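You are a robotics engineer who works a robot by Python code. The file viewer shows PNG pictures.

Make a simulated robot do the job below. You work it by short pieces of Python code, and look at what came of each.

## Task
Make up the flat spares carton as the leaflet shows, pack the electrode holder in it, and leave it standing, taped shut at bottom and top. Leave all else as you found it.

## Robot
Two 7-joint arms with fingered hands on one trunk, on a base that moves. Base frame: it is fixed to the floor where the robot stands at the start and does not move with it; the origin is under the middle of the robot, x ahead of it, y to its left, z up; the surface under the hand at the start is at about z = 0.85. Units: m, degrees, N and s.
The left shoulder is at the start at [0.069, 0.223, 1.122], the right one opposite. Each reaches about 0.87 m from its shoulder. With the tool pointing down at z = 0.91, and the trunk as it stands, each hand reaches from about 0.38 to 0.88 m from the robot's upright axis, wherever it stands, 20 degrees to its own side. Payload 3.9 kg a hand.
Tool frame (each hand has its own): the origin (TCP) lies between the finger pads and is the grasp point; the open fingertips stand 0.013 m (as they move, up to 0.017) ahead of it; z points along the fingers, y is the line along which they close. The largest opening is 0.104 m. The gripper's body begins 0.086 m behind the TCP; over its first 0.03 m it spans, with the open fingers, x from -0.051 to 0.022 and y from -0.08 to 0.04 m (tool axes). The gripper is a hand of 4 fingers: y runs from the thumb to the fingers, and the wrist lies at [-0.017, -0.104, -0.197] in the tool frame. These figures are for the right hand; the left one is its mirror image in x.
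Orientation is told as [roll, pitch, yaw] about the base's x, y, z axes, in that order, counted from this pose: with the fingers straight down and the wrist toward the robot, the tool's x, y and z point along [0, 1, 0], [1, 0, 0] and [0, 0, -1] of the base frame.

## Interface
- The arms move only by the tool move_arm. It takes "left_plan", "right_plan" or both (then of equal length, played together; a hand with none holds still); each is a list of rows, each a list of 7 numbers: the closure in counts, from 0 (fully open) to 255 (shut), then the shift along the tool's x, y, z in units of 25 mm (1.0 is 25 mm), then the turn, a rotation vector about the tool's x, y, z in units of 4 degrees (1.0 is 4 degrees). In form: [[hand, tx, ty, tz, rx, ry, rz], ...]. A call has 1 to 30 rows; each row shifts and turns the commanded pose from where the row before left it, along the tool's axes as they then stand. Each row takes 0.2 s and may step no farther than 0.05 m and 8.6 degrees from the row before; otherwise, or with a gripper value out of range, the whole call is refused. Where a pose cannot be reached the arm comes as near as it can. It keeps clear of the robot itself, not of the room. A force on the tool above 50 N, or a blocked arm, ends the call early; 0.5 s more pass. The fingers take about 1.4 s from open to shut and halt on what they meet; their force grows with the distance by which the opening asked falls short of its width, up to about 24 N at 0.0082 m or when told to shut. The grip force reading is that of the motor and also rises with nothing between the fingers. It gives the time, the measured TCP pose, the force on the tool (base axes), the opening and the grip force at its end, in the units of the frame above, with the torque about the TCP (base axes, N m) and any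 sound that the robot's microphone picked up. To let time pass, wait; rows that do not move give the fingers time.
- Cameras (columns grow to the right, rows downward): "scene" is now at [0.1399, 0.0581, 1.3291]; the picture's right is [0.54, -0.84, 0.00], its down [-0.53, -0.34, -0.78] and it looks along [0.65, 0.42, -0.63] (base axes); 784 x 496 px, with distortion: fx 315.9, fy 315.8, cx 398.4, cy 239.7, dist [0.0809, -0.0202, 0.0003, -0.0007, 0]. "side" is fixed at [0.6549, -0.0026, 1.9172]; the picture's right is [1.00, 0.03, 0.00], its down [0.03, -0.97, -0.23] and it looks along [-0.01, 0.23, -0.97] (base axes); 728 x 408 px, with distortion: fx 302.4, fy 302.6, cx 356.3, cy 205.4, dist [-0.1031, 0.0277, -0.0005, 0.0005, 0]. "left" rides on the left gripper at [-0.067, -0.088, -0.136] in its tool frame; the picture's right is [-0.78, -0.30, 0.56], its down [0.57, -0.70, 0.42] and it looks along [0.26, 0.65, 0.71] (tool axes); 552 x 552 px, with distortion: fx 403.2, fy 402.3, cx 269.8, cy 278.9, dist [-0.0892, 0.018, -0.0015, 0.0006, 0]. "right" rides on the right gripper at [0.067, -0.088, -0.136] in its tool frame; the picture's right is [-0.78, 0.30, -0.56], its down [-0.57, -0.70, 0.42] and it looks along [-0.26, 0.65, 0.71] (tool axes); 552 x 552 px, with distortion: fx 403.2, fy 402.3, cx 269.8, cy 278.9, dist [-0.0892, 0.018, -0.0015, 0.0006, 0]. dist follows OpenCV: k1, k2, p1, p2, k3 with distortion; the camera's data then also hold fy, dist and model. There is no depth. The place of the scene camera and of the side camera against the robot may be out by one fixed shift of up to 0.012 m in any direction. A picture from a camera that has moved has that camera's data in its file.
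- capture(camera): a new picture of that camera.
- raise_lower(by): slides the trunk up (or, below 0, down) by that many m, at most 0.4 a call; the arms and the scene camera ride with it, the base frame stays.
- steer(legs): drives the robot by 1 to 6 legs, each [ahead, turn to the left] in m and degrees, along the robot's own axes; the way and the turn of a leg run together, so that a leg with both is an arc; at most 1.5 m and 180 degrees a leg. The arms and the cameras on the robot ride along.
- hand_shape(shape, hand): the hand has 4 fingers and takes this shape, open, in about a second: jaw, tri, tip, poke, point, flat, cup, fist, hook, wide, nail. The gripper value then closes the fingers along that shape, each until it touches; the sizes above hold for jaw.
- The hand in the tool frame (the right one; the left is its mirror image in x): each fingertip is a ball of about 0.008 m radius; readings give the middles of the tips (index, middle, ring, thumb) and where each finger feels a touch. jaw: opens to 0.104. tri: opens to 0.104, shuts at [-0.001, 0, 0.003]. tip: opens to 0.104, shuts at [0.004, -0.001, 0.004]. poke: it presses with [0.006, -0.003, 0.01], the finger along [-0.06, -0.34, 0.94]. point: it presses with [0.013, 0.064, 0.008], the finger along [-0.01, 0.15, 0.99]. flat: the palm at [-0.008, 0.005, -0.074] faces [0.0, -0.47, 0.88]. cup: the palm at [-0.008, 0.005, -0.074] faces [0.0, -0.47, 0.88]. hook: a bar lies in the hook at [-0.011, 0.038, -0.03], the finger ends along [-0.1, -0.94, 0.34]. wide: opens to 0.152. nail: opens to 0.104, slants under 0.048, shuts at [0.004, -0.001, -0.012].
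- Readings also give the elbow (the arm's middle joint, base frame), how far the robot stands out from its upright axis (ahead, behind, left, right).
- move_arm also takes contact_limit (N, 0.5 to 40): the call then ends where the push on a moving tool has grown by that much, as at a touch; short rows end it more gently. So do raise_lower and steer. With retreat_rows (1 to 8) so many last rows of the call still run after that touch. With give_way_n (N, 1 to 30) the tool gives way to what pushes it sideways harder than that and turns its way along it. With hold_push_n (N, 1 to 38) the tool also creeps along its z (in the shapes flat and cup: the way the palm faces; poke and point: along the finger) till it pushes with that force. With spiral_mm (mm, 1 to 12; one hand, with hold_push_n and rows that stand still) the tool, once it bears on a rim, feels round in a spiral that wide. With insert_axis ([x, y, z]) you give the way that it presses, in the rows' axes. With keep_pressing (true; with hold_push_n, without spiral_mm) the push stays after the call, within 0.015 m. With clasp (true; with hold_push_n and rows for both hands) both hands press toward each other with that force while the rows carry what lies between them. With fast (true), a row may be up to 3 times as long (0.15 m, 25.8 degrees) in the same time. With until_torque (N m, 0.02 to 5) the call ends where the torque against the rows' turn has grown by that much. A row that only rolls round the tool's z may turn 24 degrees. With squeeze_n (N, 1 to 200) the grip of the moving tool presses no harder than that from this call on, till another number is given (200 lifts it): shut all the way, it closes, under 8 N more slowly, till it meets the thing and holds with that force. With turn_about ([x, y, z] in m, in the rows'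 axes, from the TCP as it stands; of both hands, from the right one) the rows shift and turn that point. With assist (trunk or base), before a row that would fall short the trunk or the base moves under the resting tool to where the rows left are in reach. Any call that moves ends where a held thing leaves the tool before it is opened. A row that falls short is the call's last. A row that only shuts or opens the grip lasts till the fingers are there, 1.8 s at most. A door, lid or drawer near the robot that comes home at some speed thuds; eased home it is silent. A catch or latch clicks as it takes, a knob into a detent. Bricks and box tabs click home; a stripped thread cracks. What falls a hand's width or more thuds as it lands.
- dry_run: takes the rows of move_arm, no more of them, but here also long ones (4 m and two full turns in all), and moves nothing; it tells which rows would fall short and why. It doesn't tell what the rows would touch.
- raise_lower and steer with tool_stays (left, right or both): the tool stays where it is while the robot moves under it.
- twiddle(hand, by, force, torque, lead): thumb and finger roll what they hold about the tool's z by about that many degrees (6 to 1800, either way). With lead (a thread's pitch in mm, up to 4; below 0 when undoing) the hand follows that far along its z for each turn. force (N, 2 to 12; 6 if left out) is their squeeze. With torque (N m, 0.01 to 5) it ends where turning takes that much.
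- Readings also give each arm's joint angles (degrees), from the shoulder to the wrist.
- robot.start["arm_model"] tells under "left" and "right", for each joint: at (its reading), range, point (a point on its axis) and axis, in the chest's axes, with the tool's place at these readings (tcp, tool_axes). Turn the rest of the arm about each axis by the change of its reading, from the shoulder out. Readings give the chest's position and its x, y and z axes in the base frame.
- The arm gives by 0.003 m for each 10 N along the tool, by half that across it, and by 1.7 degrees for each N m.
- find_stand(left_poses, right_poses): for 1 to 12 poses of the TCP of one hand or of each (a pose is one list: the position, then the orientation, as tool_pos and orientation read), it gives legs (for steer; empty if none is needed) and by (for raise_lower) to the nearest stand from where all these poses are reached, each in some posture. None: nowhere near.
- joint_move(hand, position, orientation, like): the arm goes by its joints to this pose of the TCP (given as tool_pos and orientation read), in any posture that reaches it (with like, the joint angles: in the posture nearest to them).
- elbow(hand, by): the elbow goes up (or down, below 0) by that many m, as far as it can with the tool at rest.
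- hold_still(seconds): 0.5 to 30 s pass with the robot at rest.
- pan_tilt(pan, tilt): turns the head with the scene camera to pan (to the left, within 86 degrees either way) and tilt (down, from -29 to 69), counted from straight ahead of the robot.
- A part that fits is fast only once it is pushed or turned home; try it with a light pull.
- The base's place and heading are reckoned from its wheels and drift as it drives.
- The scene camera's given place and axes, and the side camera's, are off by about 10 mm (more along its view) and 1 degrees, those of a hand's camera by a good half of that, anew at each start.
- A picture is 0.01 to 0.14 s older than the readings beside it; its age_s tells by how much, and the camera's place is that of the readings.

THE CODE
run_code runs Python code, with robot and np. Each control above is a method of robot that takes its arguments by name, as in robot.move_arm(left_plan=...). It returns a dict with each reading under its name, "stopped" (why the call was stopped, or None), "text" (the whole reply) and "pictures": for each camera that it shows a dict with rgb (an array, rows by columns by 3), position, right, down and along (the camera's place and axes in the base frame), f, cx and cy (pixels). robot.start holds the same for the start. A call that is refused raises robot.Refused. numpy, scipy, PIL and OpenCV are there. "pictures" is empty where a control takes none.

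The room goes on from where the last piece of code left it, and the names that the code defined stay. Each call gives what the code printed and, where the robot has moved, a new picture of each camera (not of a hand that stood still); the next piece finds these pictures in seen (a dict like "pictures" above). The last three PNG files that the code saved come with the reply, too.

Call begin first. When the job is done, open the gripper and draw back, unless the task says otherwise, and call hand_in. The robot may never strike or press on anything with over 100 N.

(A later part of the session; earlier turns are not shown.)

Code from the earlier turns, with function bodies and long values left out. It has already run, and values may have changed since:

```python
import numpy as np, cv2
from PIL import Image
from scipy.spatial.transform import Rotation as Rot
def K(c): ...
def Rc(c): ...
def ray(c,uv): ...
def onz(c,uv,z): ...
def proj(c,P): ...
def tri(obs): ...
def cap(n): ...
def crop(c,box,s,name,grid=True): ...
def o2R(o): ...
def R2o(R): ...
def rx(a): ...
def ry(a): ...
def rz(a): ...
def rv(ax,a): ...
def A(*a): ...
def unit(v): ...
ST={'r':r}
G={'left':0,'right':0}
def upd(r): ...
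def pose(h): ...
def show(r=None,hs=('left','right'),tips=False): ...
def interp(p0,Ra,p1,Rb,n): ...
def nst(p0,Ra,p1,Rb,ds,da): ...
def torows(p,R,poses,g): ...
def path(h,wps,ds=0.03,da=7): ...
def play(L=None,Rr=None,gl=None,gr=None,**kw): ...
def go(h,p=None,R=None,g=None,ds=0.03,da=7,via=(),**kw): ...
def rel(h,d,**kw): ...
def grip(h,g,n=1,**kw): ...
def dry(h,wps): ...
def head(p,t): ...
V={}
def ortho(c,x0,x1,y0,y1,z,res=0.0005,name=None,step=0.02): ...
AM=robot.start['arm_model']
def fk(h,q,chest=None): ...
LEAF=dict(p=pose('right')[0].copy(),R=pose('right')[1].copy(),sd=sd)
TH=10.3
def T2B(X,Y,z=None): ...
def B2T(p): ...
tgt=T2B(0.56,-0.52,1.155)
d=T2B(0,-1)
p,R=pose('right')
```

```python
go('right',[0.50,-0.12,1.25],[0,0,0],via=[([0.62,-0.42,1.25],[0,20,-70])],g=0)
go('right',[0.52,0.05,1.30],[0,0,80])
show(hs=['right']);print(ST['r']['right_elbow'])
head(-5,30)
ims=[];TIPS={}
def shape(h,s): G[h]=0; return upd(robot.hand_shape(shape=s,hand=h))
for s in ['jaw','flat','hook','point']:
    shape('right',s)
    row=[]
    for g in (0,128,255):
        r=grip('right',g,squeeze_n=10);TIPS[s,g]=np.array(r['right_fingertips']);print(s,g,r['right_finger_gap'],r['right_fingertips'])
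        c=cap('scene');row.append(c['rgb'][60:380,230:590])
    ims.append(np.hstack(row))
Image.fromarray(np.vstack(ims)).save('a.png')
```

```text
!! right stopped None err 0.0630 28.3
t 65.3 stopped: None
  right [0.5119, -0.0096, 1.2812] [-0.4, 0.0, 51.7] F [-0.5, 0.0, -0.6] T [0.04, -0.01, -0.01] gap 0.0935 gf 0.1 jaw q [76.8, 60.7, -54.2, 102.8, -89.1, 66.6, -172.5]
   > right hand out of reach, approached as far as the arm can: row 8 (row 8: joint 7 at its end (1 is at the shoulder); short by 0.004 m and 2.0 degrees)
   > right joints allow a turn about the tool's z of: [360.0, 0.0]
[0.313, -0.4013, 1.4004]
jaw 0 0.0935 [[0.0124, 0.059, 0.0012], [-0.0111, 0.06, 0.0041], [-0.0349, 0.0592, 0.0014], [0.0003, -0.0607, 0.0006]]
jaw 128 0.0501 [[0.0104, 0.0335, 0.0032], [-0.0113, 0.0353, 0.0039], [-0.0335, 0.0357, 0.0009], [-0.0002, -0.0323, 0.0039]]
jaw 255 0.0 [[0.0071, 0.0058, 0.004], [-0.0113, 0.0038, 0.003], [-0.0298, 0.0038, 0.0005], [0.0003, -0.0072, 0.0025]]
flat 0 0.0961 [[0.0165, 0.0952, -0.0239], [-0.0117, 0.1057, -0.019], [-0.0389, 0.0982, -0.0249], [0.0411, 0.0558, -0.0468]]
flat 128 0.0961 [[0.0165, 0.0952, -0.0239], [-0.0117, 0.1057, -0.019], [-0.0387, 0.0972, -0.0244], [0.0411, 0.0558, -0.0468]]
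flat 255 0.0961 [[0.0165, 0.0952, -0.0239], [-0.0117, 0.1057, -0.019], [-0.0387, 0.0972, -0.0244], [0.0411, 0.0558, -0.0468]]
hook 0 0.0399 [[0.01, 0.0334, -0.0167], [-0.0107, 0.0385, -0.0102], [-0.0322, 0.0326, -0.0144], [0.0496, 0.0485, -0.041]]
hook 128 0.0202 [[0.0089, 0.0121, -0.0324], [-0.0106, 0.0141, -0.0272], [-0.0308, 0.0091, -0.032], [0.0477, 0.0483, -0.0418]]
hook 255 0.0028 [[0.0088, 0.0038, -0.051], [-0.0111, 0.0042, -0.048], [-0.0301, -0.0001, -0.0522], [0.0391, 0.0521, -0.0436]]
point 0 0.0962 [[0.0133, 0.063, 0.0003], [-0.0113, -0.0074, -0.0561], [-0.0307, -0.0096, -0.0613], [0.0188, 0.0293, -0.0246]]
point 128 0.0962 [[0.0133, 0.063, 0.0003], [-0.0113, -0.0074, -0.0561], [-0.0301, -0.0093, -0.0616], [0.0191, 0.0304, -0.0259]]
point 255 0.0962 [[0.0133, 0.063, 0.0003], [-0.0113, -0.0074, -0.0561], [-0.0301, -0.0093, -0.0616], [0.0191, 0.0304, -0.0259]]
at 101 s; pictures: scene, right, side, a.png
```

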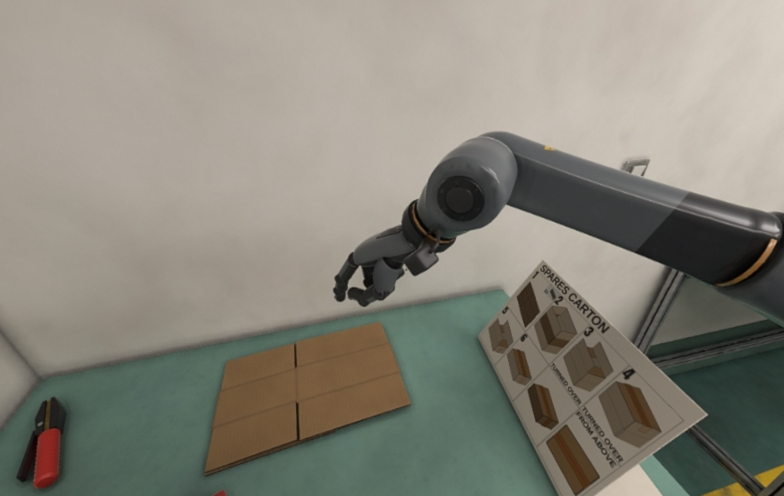

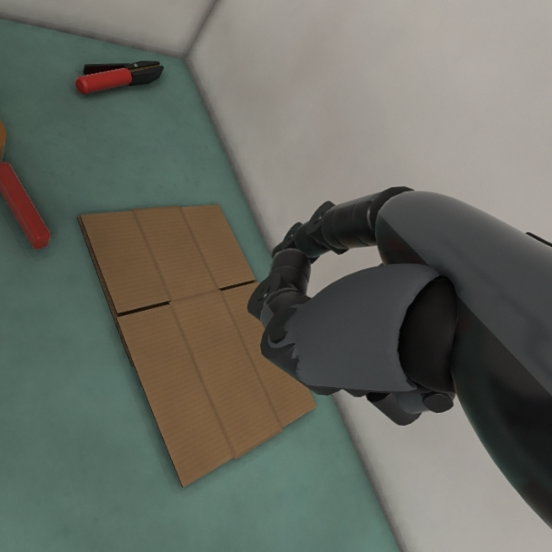

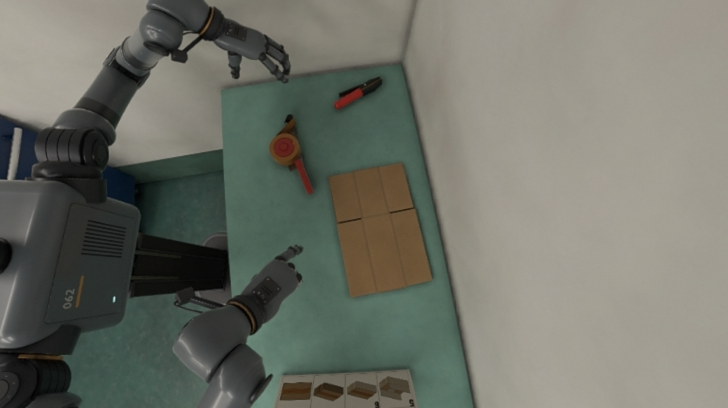

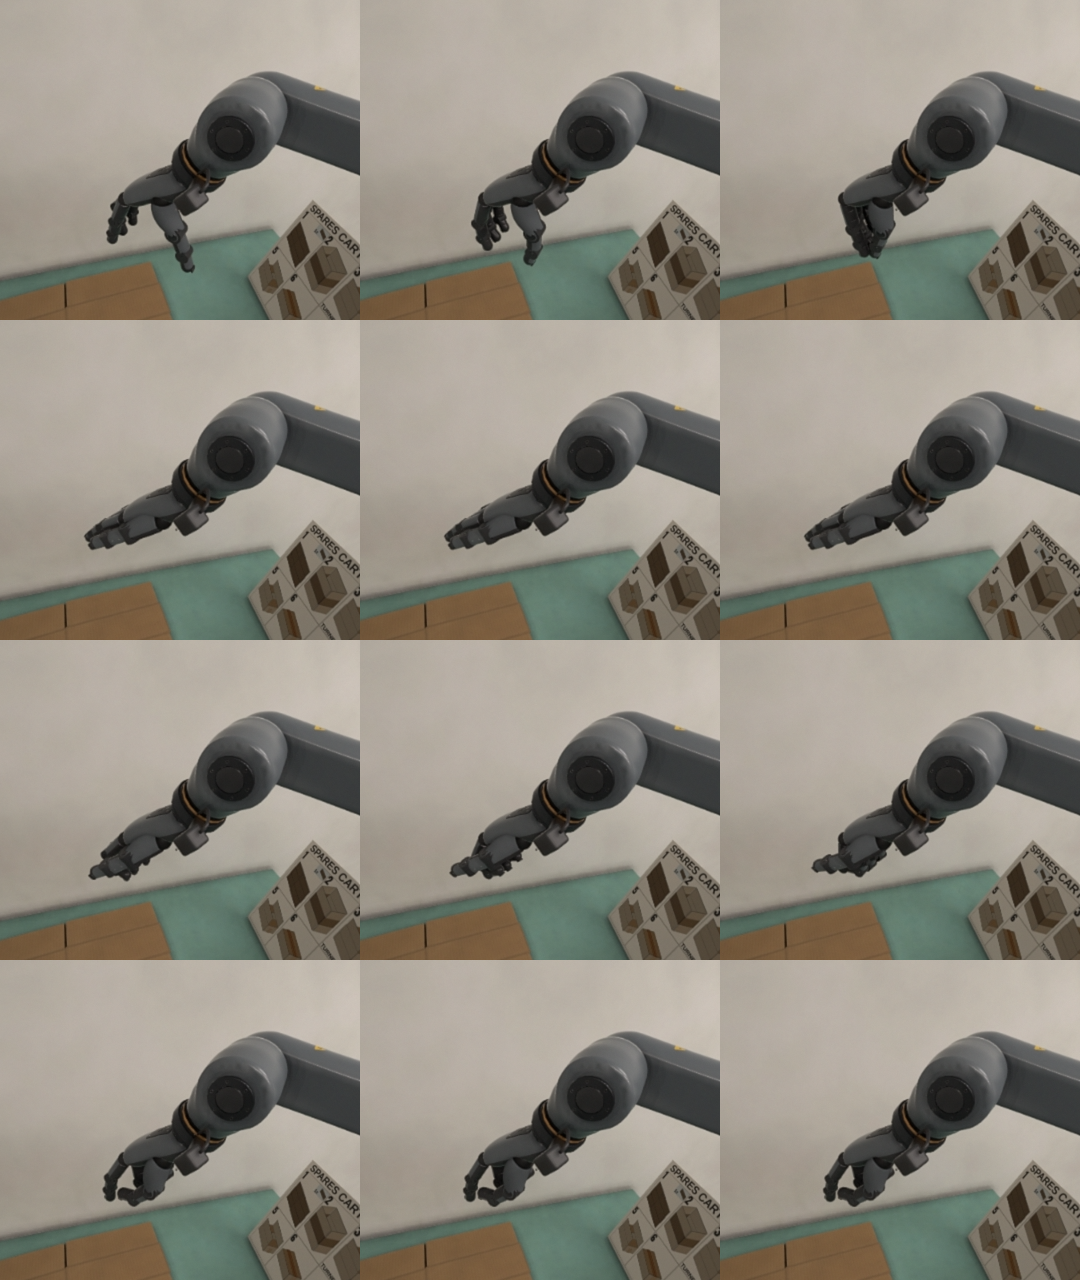

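```python
shape('right','jaw')
from scipy.optimize import least_squares
def chestnow(dz=0): return (np.array(ST['r']['chest position'])+A(0,0,dz),np.array(ST['r']['chest axes']).T)
_P={h:np.array(AM[h]['point']) for h in AM};_A={h:np.array([unit(a) for a in AM[h]['axis']]) for h in AM}
def _rod(a,t):
    Kx=np.array([[0,-a[2],a[1]],[a[2],0,-a[0]],[-a[1],a[0],0]]);return np.eye(3)+np.sin(t)*Kx+(1-np.cos(t))*Kx@Kx
def fk(h,q,chest=None):
    m=AM[h];T=np.eye(3);t=np.zeros(3);pts=np.zeros((7,3));axs=np.zeros((7,3))
    for i in range(7):
        p=_P[h][i];a=_A[h][i];pts[i]=T@p+t;axs[i]=T@a
        Ri=_rod(a,np.radians(q[i]-m['at'][i]));t=t+T@(p-Ri@p);T=T@Ri
    tcp=T@np.array(m['tcp'])+t;R=T@np.array(m['tool_axes']).T
    cp,cR=chest or chestnow()
    return cp+cR@tcp,cR@R,pts@cR.T+cp,axs@cR.T
RNG=np.array(AM['left']['range'])
def ik(h,p,R,q0,chest=None,it=60,center=0.0):
    chest=chest or chestnow();q=np.array(q0,float);mid=RNG.mean(1);half=(RNG[:,1]-RNG[:,0])/2
    for k in range(it):
        p1,R1,pts,axs=fk(h,q,chest)
        e=np.r_[p-p1,0.3*cv2.Rodrigues(R@R1.T)[0].ravel()]
        if np.linalg.norm(e)<2e-4 and (center==0 or k>it//2): break
        J=np.vstack([np.cross(axs,p1-pts).T,0.3*axs.T])
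        act=np.ones(7)
        for _ in range(3):
            Ja=J*act;Ji=Ja.T@np.linalg.inv(Ja@Ja.T+1e-4*np.eye(6));dq=Ji@e
            if center and k<it-8:
                x=(q-mid)/half;dq+=act*((np.eye(7)-Ji@Ja)@(-center*x**5))
            qn=q+np.degrees(dq);bad=((qn<RNG[:,0])&(q<=RNG[:,0]+1e-6))|((qn>RNG[:,1])&(q>=RNG[:,1]-1e-6))
            if not (bad&(act>0)).any(): break
            act[bad]=0
        s=min(1,0.35/max(1e-9,np.abs(dq).max()));q=np.clip(q+np.degrees(dq*s),RNG[:,0],RNG[:,1])
    p1,R1,pts,axs=fk(h,q,chest)
    return q,np.linalg.norm(np.r_[p-p1,0.3*cv2.Rodrigues(R@R1.T)[0].ravel()]),pts
def margin(q): return float(np.min(np.minimum(q-RNG[:,0],RNG[:,1]-q)))
def postures(h,p,R,chest=None,n=30,pr=True):
    R=o2R(R) if np.ndim(R)==1 else R;rs=np.random.RandomState(0);out=[]
    for i in range(n):
        q0=A(rs.uniform(-20,100),rs.uniform(0,90),rs.uniform(-80,80),rs.uniform(40,120),rs.uniform(-150,150),rs.choice([-60,60]),rs.uniform(-150,150))
        q,e,pts=ik(h,np.array(p,float),R,q0,chest,center=0.4)
        if e<1e-3 and not any(np.abs(q-o[0]).max()<25 for o in out): out.append((q,pts))
    out.sort(key=lambda o:-margin(o[0]))
    if pr:
        for q,pts in out[:6]: print('  ',np.round(q),'m%.0f'%margin(q),'elbow',np.round(pts[3],2))
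    return out
ql=ST['r']['left_joint angles']
print(fk('left',ql)[0],fk('right',ql)[0],R2o(fk('right',ql)[1]))
for o in ([0,0,0],[0,0,80],[0,-50,20]):
    print(o);postures('right',[0.52,-0.2,1.1],o)
```

```text
[0.4197 0.4508 1.3002] [ 0.4195 -0.4517  1.3001] [-0.2512  0.0083 -0.0363]
[0, 0, 0]
   [  59.   83.  -65.  119. -124.   58. -119.] m25 elbow [ 0.22 -0.48  1.39]
   [  9.  19. -16. 127.   7. -94.  26.] m17 elbow [ 0.14 -0.31  1.1 ]
   [ 24.  68. -40. 132.  32. -74.  65.] m12 elbow [ 0.18 -0.47  1.27]
   [-56. 144.  32. 127.  38. -34. 109.] m3 elbow [ 0.22 -0.41  1.52]
   [ -56.  147.   43.  110. -108.   32. -104.] m0 elbow [ 0.23 -0.39  1.53]
[0, 0, 80]
   [ 44.  74. -52.  92. -64.  61. 114.] m52 elbow [ 0.22 -0.47  1.33]
   [ 66.  80. -84.  94. -47.  50. 106.] m50 elbow [ 0.23 -0.47  1.39]
   [ 30.  65. -28. 112.  96. -71. -41.] m32 elbow [ 0.21 -0.47  1.27]
   [117. -16. 146. 112. 106.  94.  27.] m1 elbow [ 0.32 -0.05  1.44]
[0, -50, 20]
   [-22.  25.  -5. 115. -82.  12. 104.] m29 elbow [-0.02 -0.34  1.11]
   [-21.  34. -13. 117. -52.   1.  79.] m27 elbow [-0.01 -0.38  1.13]
   [  3.  80. -43. 116. -82. -33. 147.] m25 elbow [ 0.1 -0.5  1.3]
   [-22.  33. -16. 123. -15.  -5.  38.] m21 elbow [-0.02 -0.37  1.13]
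   [-23.  27. -14. 129.  17. -12.   3.] m15 elbow [-0.02 -0.34  1.12]
   [-23.  16.  -8. 132.  37. -21. -23.] m12 elbow [-0.03 -0.3   1.1 ]
at 102 s; pictures: scene, right, side
```

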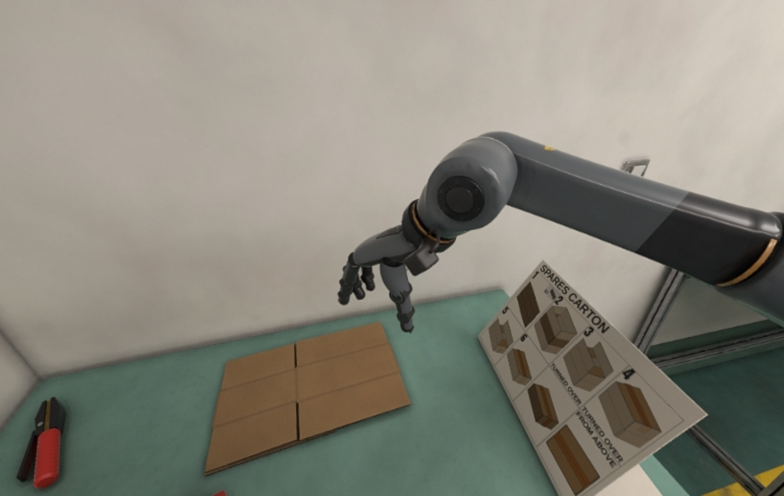

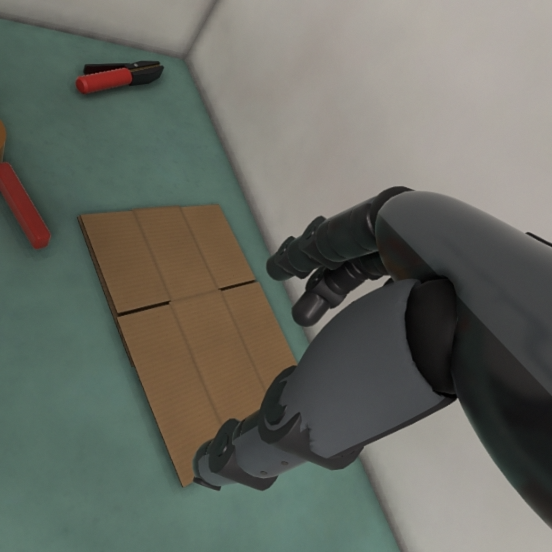

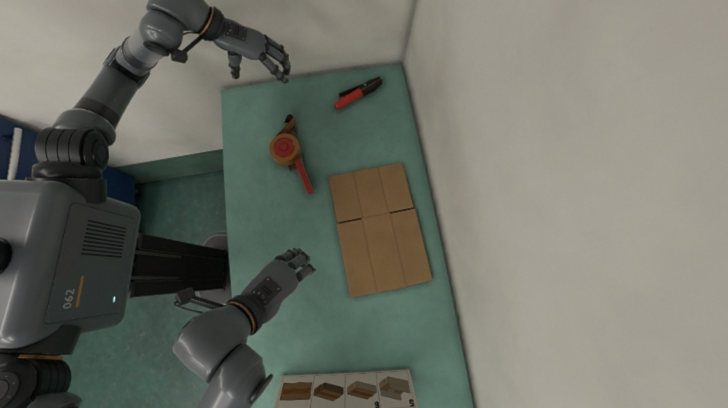

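```python
def jm(h,p,o,like=None):
    o=R2o(o) if np.ndim(o)==2 else o
    kw={} if like is None else dict(like=[float(x) for x in like])
    return upd(robot.joint_move(hand=h,position=[float(x) for x in p],orientation=[float(x) for x in o],**kw))
o=postures('right',[0.52,-0.1,1.25],[0,0,45])
jm('right',[0.52,-0.1,1.25],[0,0,45],[35,55,-25,120,70,-90,0]);show(hs=['right']);print(ST['r']['right_elbow'])
```

```text
[ 54.  69. -38. 129.  78. -70.  24.] m15 elbow [ 0.25 -0.46  1.35]
   [ 81.  82. -70. 130.  87. -52.  27.] m14 elbow [ 0.24 -0.46  1.45]
   [106.  84. -97. 131.  92. -42.  27.] m13 elbow [ 0.23 -0.45  1.5 ]
   [-46. 142.  56. 121. 112. -32.  17.] m5 elbow [ 0.2  -0.4   1.55]
   [  39.   31.   -3.  108. -124.  102.  172.] m0 elbow [ 0.28 -0.35  1.2 ]
   [ 123.   79. -122.  110.  -59.   35.  172.] m0 elbow [ 0.23 -0.42  1.54]
t 106.8 stopped: None
  right [0.5203, -0.1, 1.2488] [0.1, -0.2, 45.0] F [0.5, -0.5, 0.1] T [0.01, -0.02, 0.01] gap 0.1027 gf 0.0 jaw q [44.5, 58.4, -27.7, 128.3, 71.3, -80.1, 21.3]
[0.263, -0.4345, 1.2939]
at 107 s; pictures: scene, right, side
```

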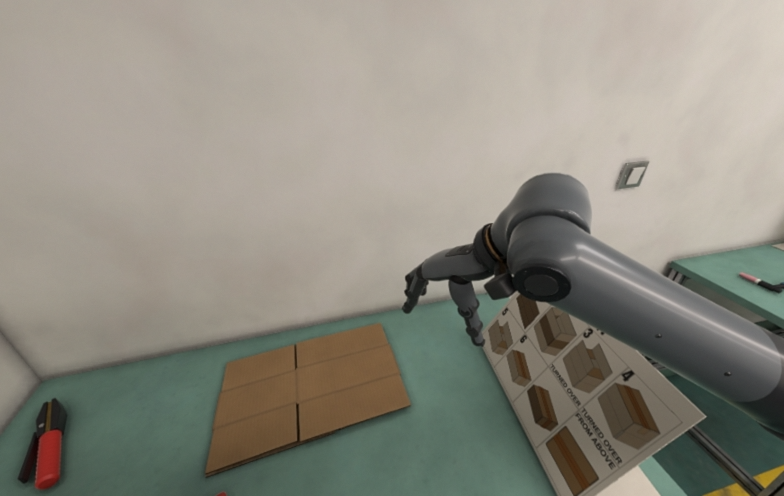

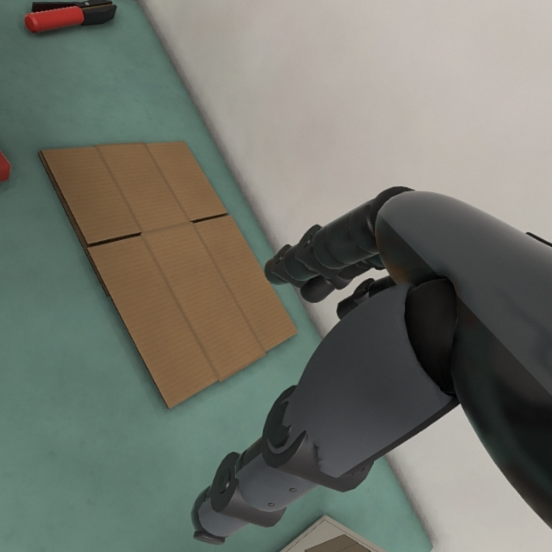

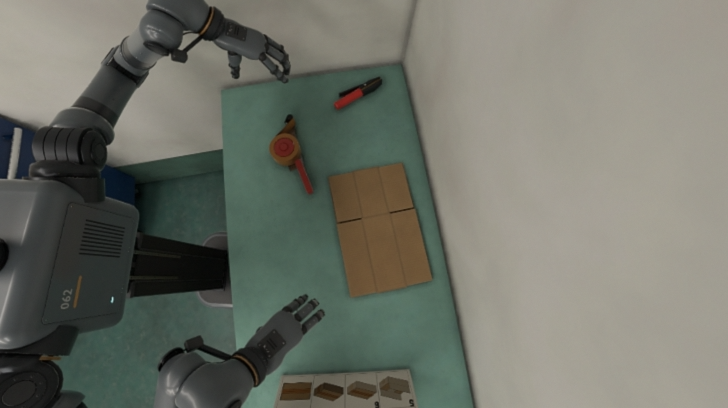

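```python
print(dry('right',[([0.56,-0.03,1.1],[0,-30,20]),([0.55,0.0,0.93],[0,-40,15])]))
go('right',[0.55,0.0,0.93],[0,-40,15],via=[([0.56,-0.03,1.1],[0,-30,20])],g=200);show(hs=['right']);print(ST['r']['right_elbow'])
head(10,50)
c=cap('right');V['r2']=c
crop(c,(0,130,330,430),4,'a.png')
```

```text
every row is in reach
right fingertips at the last pose, as now bent (base frame): [[0.589, 0.022, 0.963], [0.599, 0.001, 0.966], [0.603, -0.023, 0.969], [0.505, -0.013, 0.892]]
t 109.7 stopped: None
  right [0.5488, -0.0011, 0.9296] [-0.1, -40.0, 15.0] F [-0.8, -0.5, -0.1] T [0.02, 0.02, 0.01] gap 0.0237 gf 0.1 jaw q [0.1, 15.1, -41.1, 82.5, -85.0, -23.2, 103.1]
   > right joints allow a turn about the tool's z of: [50.0, -350.0]
[0.0946, -0.2785, 1.0838]
at 111 s; pictures: scene, right, side, a.png
```

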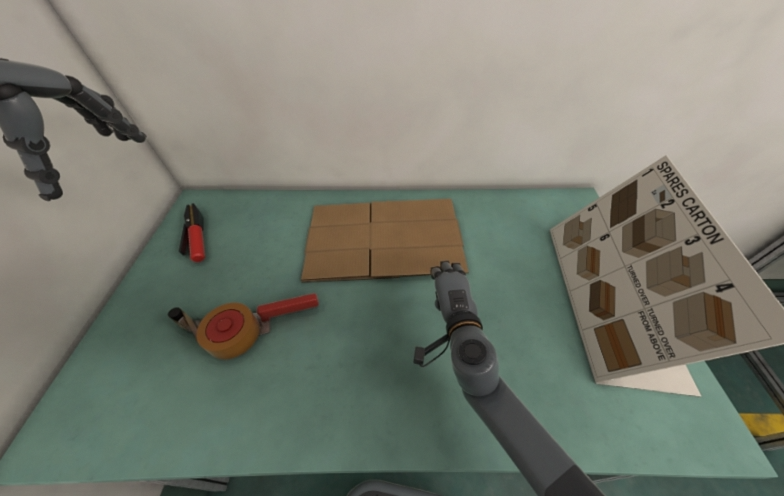

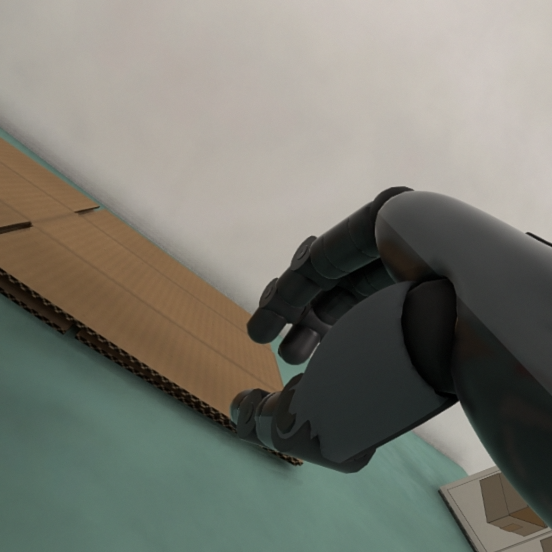

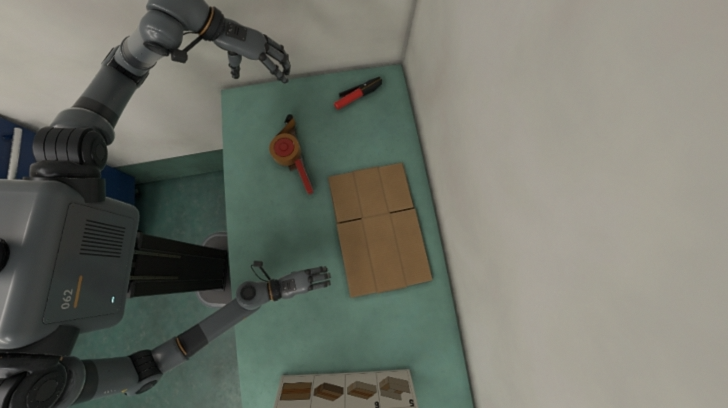

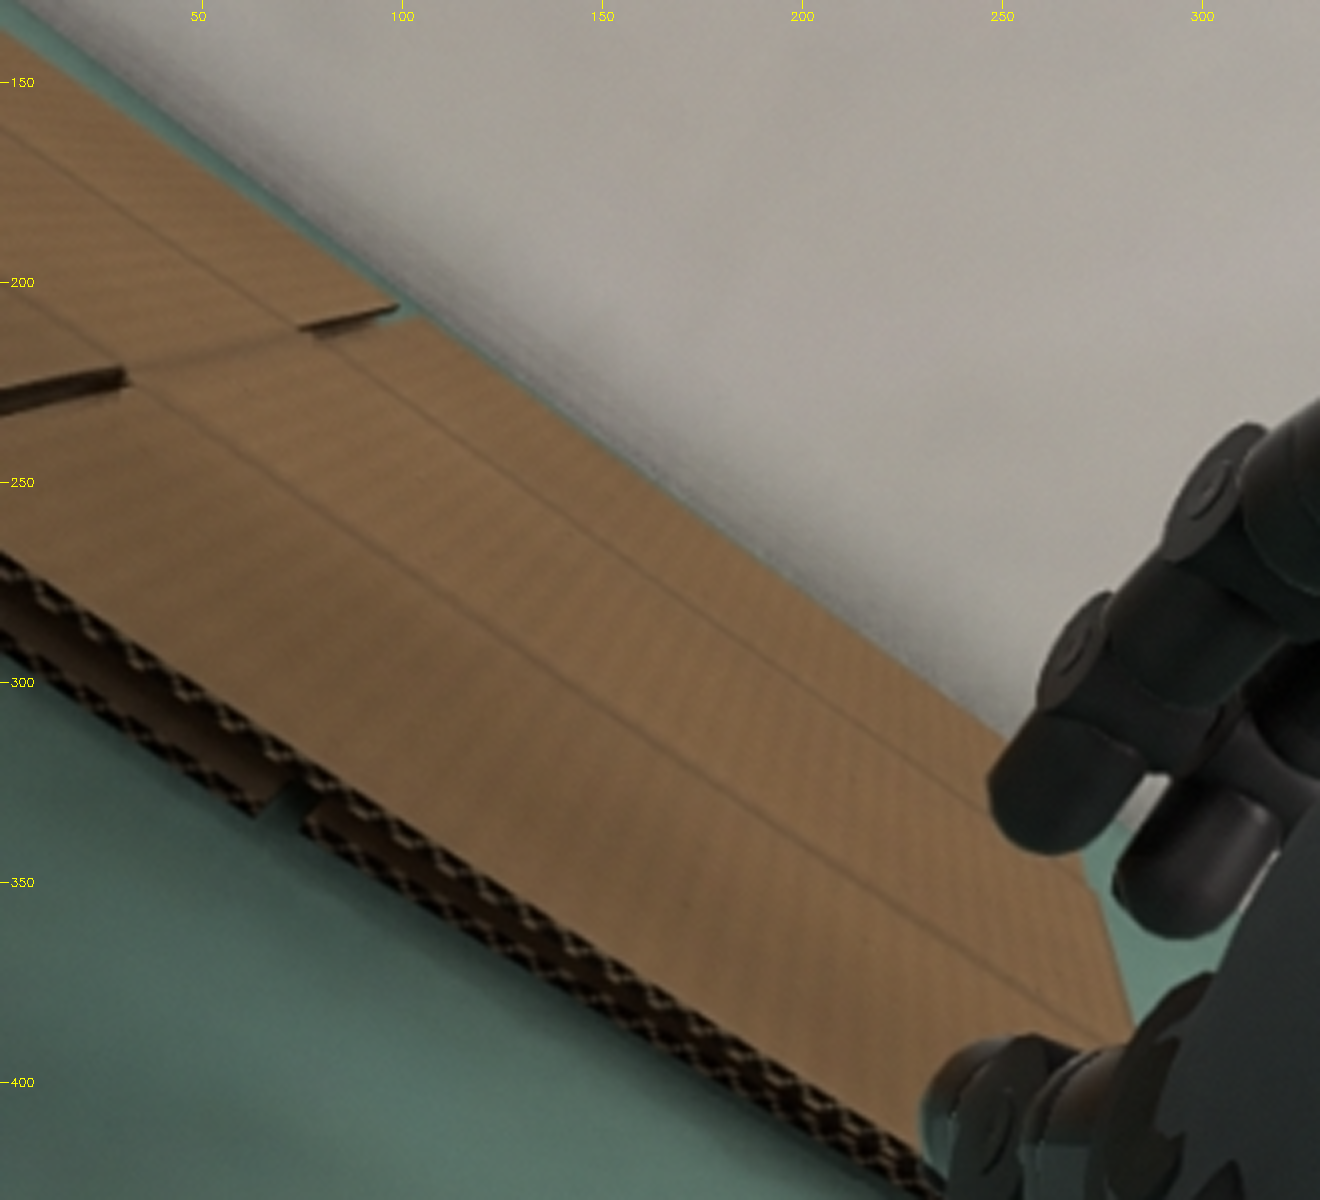

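```python
go('right',[0.48,-0.08,1.0],[0,0,12])
for s in ['tip','tri','poke','nail','wide','cup','fist']:
    shape('right',s)
    for g in ((0,170,255) if s in('tip','tri','nail','wide') else (0,)):
        r=grip('right',g);TIPS[s,g]=np.array(r['right_fingertips']);print(s,g,r['right_finger_gap'],r['right_fingertips'])
shape('right','jaw');grip('right',200)
def tipsW(h):
    p,R=pose(h);return p+np.array(ST['r'][h+'_fingertips'])@R.T
go('right',[0.48,-0.08,0.885],[0,0,12])
go('right',[0.48,-0.08,0.84],[0,0,12],ds=0.003,contact_limit=3)
upd(robot.hold_still(seconds=1));show(hs=['right'],tips=True);print(tipsW('right'))
rel('right',[0,0,0.06])
```

```text
tip 0 0.0911 [[0.0118, 0.0578, 0.0034], [-0.0112, -0.0031, -0.0461], [-0.0298, -0.0068, -0.0539], [0.0003, -0.0599, 0.0016]]
tip 170 0.0364 [[0.0091, 0.0239, 0.0028], [-0.0112, -0.0031, -0.0461], [-0.0298, -0.0068, -0.0539], [-0.0003, -0.0268, 0.0022]]
tip 255 0.0 [[0.007, 0.0031, 0.0043], [-0.0113, -0.0031, -0.0476], [-0.0297, -0.0074, -0.0559], [0.0005, -0.0068, 0.0029]]
tri 0 0.0969 [[0.0121, 0.0594, 0.0028], [-0.0109, 0.0584, 0.0037], [-0.0295, -0.0075, -0.0537], [-0.0008, -0.06, 0.0008]]
tri 170 0.0337 [[0.0084, 0.025, 0.0036], [-0.011, 0.0246, 0.0039], [-0.0295, -0.0075, -0.0537], [0.0006, -0.025, 0.0027]]
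tri 255 0.0 [[0.0073, 0.0046, 0.004], [-0.0114, 0.004, 0.0047], [-0.0295, -0.0075, -0.0537], [0.0002, -0.0078, 0.0027]]
poke 0 0.0 [[0.0069, 0.0003, 0.0029], [-0.0115, -0.0032, -0.0464], [-0.0297, -0.006, -0.0545], [0.0067, -0.0027, -0.0394]]
nail 0 0.0951 [[0.0122, 0.057, 0.0042], [-0.0115, -0.0032, -0.0464], [-0.0297, -0.006, -0.0545], [-0.0004, -0.0596, 0.0008]]
nail 170 0.0355 [[0.009, 0.0236, -0.0114], [-0.0115, -0.0032, -0.0464], [-0.0297, -0.006, -0.0545], [0.0002, -0.0255, -0.0123]]
nail 255 0.0001 [[0.0069, 0.003, -0.0116], [-0.0115, -0.0032, -0.0464], [-0.0297, -0.0075, -0.055], [0.0003, -0.0084, -0.0129]]
wide 0 0.1517 [[0.0143, 0.0836, -0.015], [-0.0109, 0.0831, -0.0129], [-0.0368, 0.083, -0.017], [-0.0001, -0.0837, -0.0155]]
wide 170 0.0511 [[0.01, 0.0321, 0.0042], [-0.0109, 0.0318, 0.0041], [-0.0317, 0.0342, 0.0001], [0.0003, -0.0342, 0.0033]]
wide 255 0.0001 [[0.0071, 0.0026, 0.0041], [-0.0114, 0.0037, 0.0036], [-0.0299, 0.0038, 0.0006], [-0.001, -0.0065, 0.0033]]
cup 0 0.0583 [[0.0169, 0.098, -0.0265], [-0.0116, 0.109, -0.0242], [-0.0387, 0.099, -0.0256], [0.0537, 0.0399, -0.0337]]
fist 0 0.0 [[0.0081, -0.005, -0.0532], [-0.011, -0.0071, -0.0558], [-0.0304, -0.0096, -0.0614], [0.021, 0.0162, -0.0179]]
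!! right stopped stopped in row 10 (right hand): the force on the tool changed by as much as was asked; the commanded pose now lies on the row's line, as far along as the tool got err 0.0238 0.1
t 148.6 stopped: None
  right [0.4792, -0.0791, 0.8627] [0.0, 0.1, 12.0] F [0.1, 0.4, 0.8] T [-0.02, -0.02, 0.03] gap 0.0226 gf 0.0 jaw q [2.8, 25.0, -46.9, 100.3, -6.4, -55.0, 45.2]
    tips [[0.0074, 0.0189, 0.0036], [-0.0111, 0.0194, 0.0038], [-0.0305, 0.0189, -0.0002], [0.0001, -0.0198, 0.003]]
   > left_mean force: [-0.11, 0.14, 0.22]
   > right_mean force: [0.14, 0.53, 0.65]
   > right_touch: [-, -, -, [0.0039, -0.0222, 0.0127]]
[[ 0.4961 -0.0679  0.8591]
 [ 0.5005 -0.0859  0.8589]
 [ 0.504  -0.105   0.8629]
 [ 0.4598 -0.0831  0.8597]]
at 149 s; pictures: scene, right, side
```

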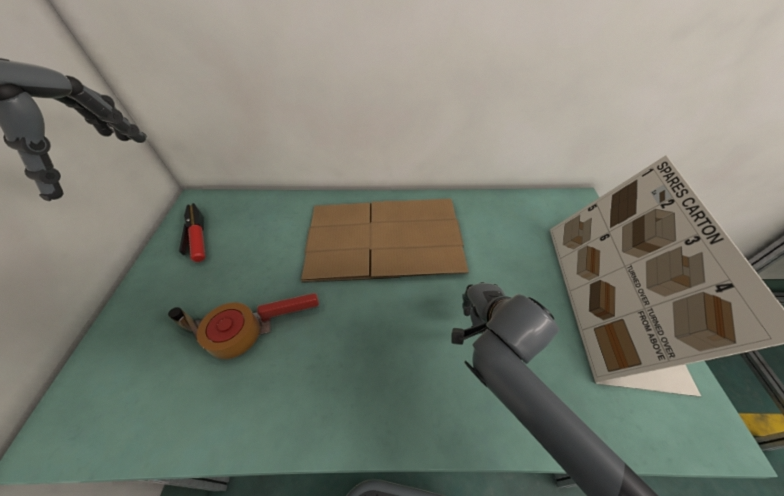

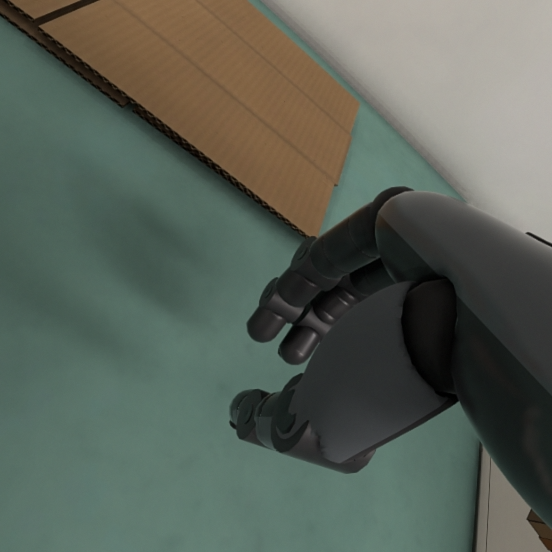

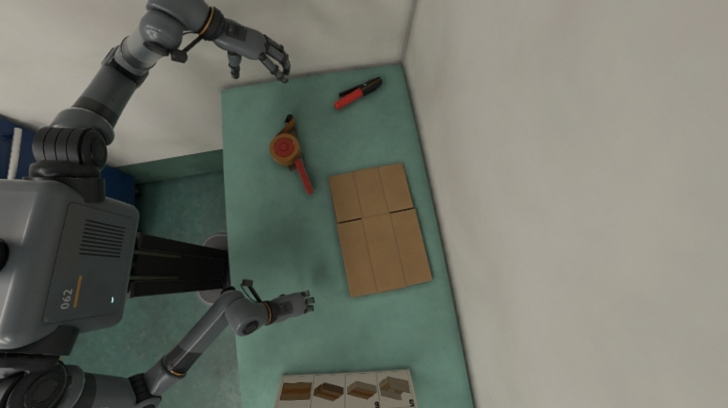

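```python
ZT=0.850
def orthoT(c,x0,x1,y0,y1,z,res=0.001,th=None,step=0.05,name=None,grid=True):
    # picture: up = +X', left = +Y'
    th=TH if th is None else th
    xs=np.arange(x1,x0,-res);ys=np.arange(y1,y0,-res)
    Y,X=np.meshgrid(ys,xs)
    P=np.c_[X.ravel(),Y.ravel(),np.full(X.size,z)]@rz(th).T
    uv=proj(c,P).astype(np.float32)
    Pc=(P-np.array(c['position']))@Rc(c).T
    uv[(Pc[:,2]<0.02)|(np.hypot(Pc[:,0],Pc[:,1])>1.6*Pc[:,2])]=-10
    uv=uv.reshape(*X.shape,2)
    o=cv2.remap(c['rgb'],uv[...,0],uv[...,1],cv2.INTER_CUBIC)
    g=o.copy()
    for x in np.arange(np.ceil(x0/step)*step,x1,step):
        i=int(round((x1-x)/res));cv2.line(g,(0,i),(o.shape[1] if grid else 8,i),(255,255,0),1);cv2.putText(o,'%.2f'%x,(2,i-2),0,.35,(255,255,0),1)
    for y in np.arange(np.ceil(y0/step)*step,y1,step):
        i=int(round((y1-y)/res));cv2.line(g,(i,0),(i,o.shape[0] if grid else 8),(255,255,0),1);cv2.putText(o,'%.2f'%y,(i+2,10),0,.35,(255,255,0),1)
    o=cv2.addWeighted(o,0.75,g,0.25,0)
    if name: Image.fromarray(o).save(name)
    return o
def save(im,name='a.png'): Image.fromarray(np.ascontiguousarray(im)).save(name)
bx=(0.55,0.95,-0.25,0.32)
ims=[orthoT(c,*bx,0.864,0.0008) for c in (cap('side'),cap('scene'),V['l1'],V['r1'])]
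save(np.vstack([np.hstack(ims[:2]),np.hstack(ims[2:])]))
```

```text
at 149 s; pictures: a.png
```

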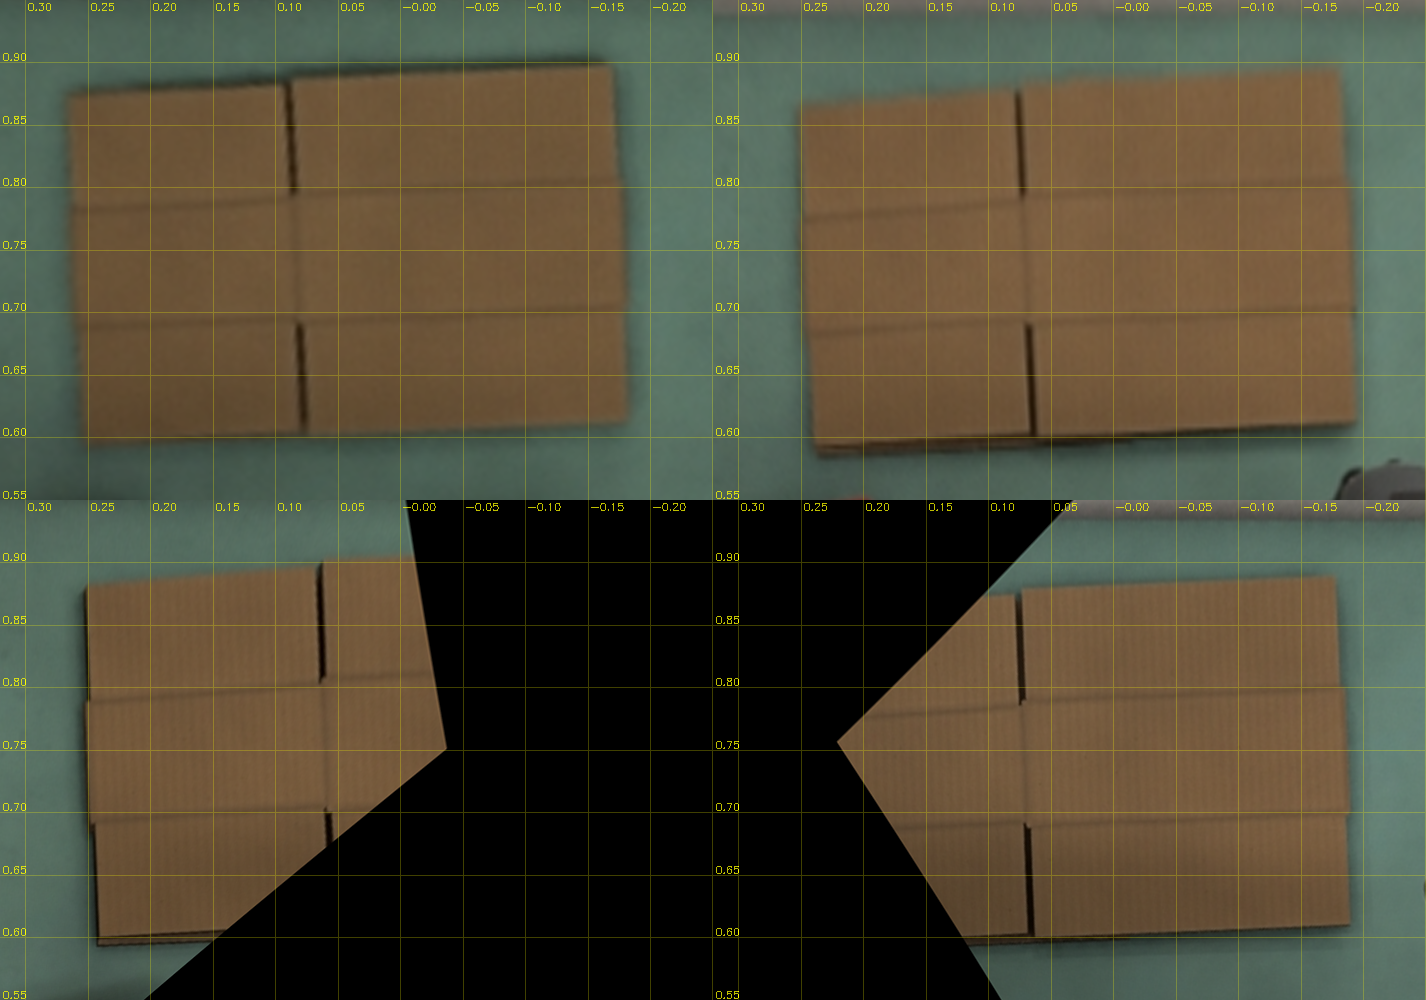

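```python
go('right',[0.55,-0.12,1.13],[0,0,5])
shape('right','tip');shape('left','tip')
upd(robot.raise_lower(by=-0.13))
def both(pl,Rl,pr,Rr,gl=None,gr=None,ds=0.03,da=7,**kw):
    T={}
    for h,p,R in (('left',pl,Rl),('right',pr,Rr)):
        p0,R_=pose(h);p=p0 if p is None else np.array(p,float);R=R_ if R is None else (o2R(R) if np.ndim(R)==1 else R);T[h]=(p0,R_,p,R)
    n=max(nst(*T[h],ds,da) for h in T)
    r=play(interp(*T['left'],n),interp(*T['right'],n),gl,gr,**kw)
    for h in T:
        e=np.linalg.norm(pose(h)[0]-T[h][2]);ea=np.degrees(Rot.from_matrix(pose(h)[1].T@T[h][3]).magnitude())
        if r['stopped'] or e>0.004 or ea>2: print('!!',h,'stopped',r['stopped'],'err %.4f %.1f'%(e,ea))
    return r
pl=T2B(0.73,0.252+0.035,0.90);pr=T2B(0.745,-0.186-0.035,0.90)
print(dry('left',[(pl+A(0,0,0.1),[0,0,19]),(pl-A(0,0,0.035),[0,0,19])]));print(dry('right',[(pr+A(0,0,0.1),[0,0,5]),(pr-A(0,0,0.035),[0,0,5])]))
both(pl+A(0,0,0.08),[0,0,19.3],pr+A(0,0,0.08),[0,0,5.3],120,120)
both(pl,None,pr,None);show(tips=True)
```

```text
every row is in reach
left fingertips at the last pose, as now bent (base frame): [[0.725, 0.42, 0.861], [0.659, 0.421, 0.909], [0.65, 0.438, 0.918], [0.61, 0.393, 0.863]]
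every row is in reach
right fingertips at the last pose, as now bent (base frame): [[0.83, -0.069, 0.862], [0.771, -0.097, 0.911], [0.768, -0.117, 0.919], [0.713, -0.091, 0.864]]
t 159.4 stopped: None
  left [0.6691, 0.4124, 0.8998] [0.0, -0.2, 19.4] F [0.4, 0.5, 0.3] T [-0.03, 0.02, 0.02] gap 0.0552 gf 0.1 tip q [27.8, 53.1, -29.6, 83.7, 33.3, -60.5, 46.4]
    tips [[-0.0095, 0.0347, 0.0046], [0.0112, -0.0029, -0.0464], [0.0299, -0.0072, -0.0543], [-0.0004, -0.0363, 0.0036]]
  right [0.7734, -0.086, 0.8997] [0.1, 0.0, 5.2] F [0.1, 0.1, 0.6] T [0.0, 0.02, 0.0] gap 0.056 gf 0.0 tip q [55.8, 10.9, -33.8, 47.0, 21.9, -56.9, 30.2]
    tips [[0.0096, 0.0343, 0.0033], [-0.0105, -0.0034, -0.0457], [-0.0303, -0.0076, -0.0528], [0.0001, -0.0363, 0.0027]]
   > left joints allow a turn about the tool's z of: [80.0, -90.0]
   > right joints allow a turn about the tool's z of: [40.0, -30.0]
at 159 s; pictures: scene, right, left, side
```

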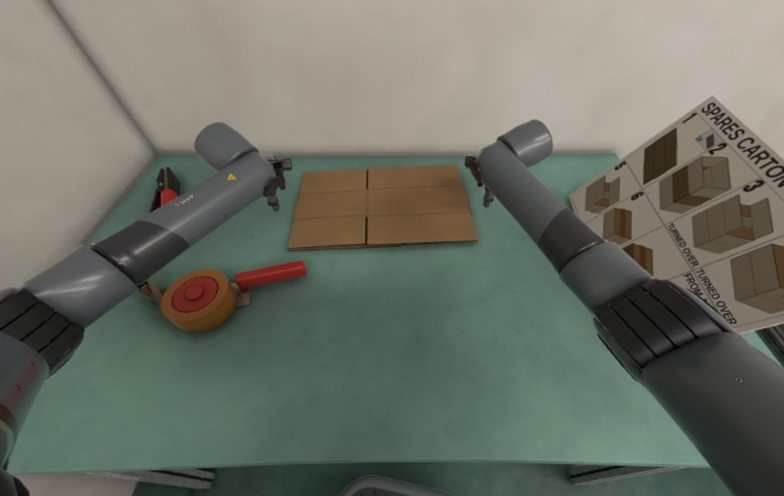

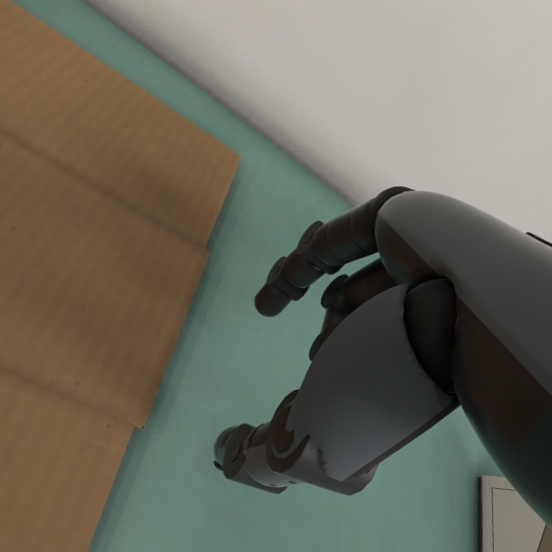

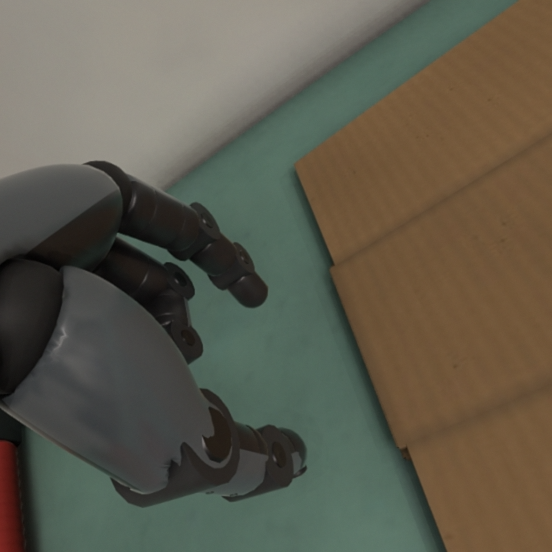

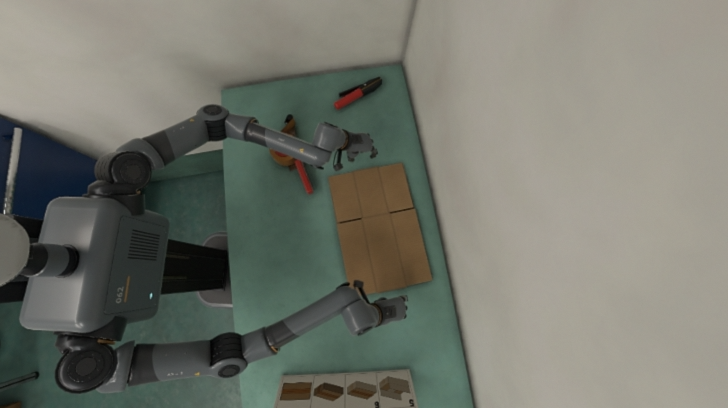

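```python
print(B2T(onz(seen['right'],[[208,250],[144,428]],0.866)),B2T(onz(seen['left'],[[331,267],[398,448]],0.858)))
def F(h): return np.array(ST['r'].get(h+'_mean force',ST['r'][h+'_wrist_force']))
def still(t=0.6): return upd(robot.hold_still(seconds=t))
def brief(tag=''):
    r=ST['r'];print(tag,*['%s p%s F%s'%(h[0],np.round(B2T(pose(h)[0]),4),np.round(B2T(F(h)),1)) for h in ('left','right')],('STOP' if r['stopped'] else ''))
both(T2B(0.735,0.275,0.8645),None,T2B(0.748,-0.21,0.8645),None,ds=0.008,contact_limit=4)
still();brief();show()
```

```text
[[ 0.8045 -0.1841  0.866 ]
 [ 0.7062 -0.19    0.866 ]] [[0.7916 0.2582 0.858 ]
 [0.6892 0.2555 0.858 ]]
 l p[0.7337 0.2766 0.863 ] F[-0.1  0.   0.2] r p[ 0.7472 -0.2091  0.8632] F[-0.1 -0.2  0.2] 
t 161.9 stopped: None
  left [0.6724, 0.4033, 0.863] [0.1, -0.2, 19.4] F [-0.2, 0.1, -0.8] T [0.03, 0.0, 0.03] gap 0.0552 gf 0.1 tip q [28.2, 50.1, -32.9, 79.3, 30.4, -56.4, 48.3]
  right [0.7725, -0.0721, 0.8632] [0.1, 0.1, 5.2] F [0.0, 0.5, 0.5] T [0.01, 0.03, 0.01] gap 0.056 gf 0.1 tip q [57.3, 7.1, -35.8, 38.0, 21.4, -50.4, 31.3]
   > left_mean force: [-0.09, 0.01, 0.15]
   > right_mean force: [-0.11, -0.19, 0.16]
at 162 s; pictures: scene, right, left, side
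```

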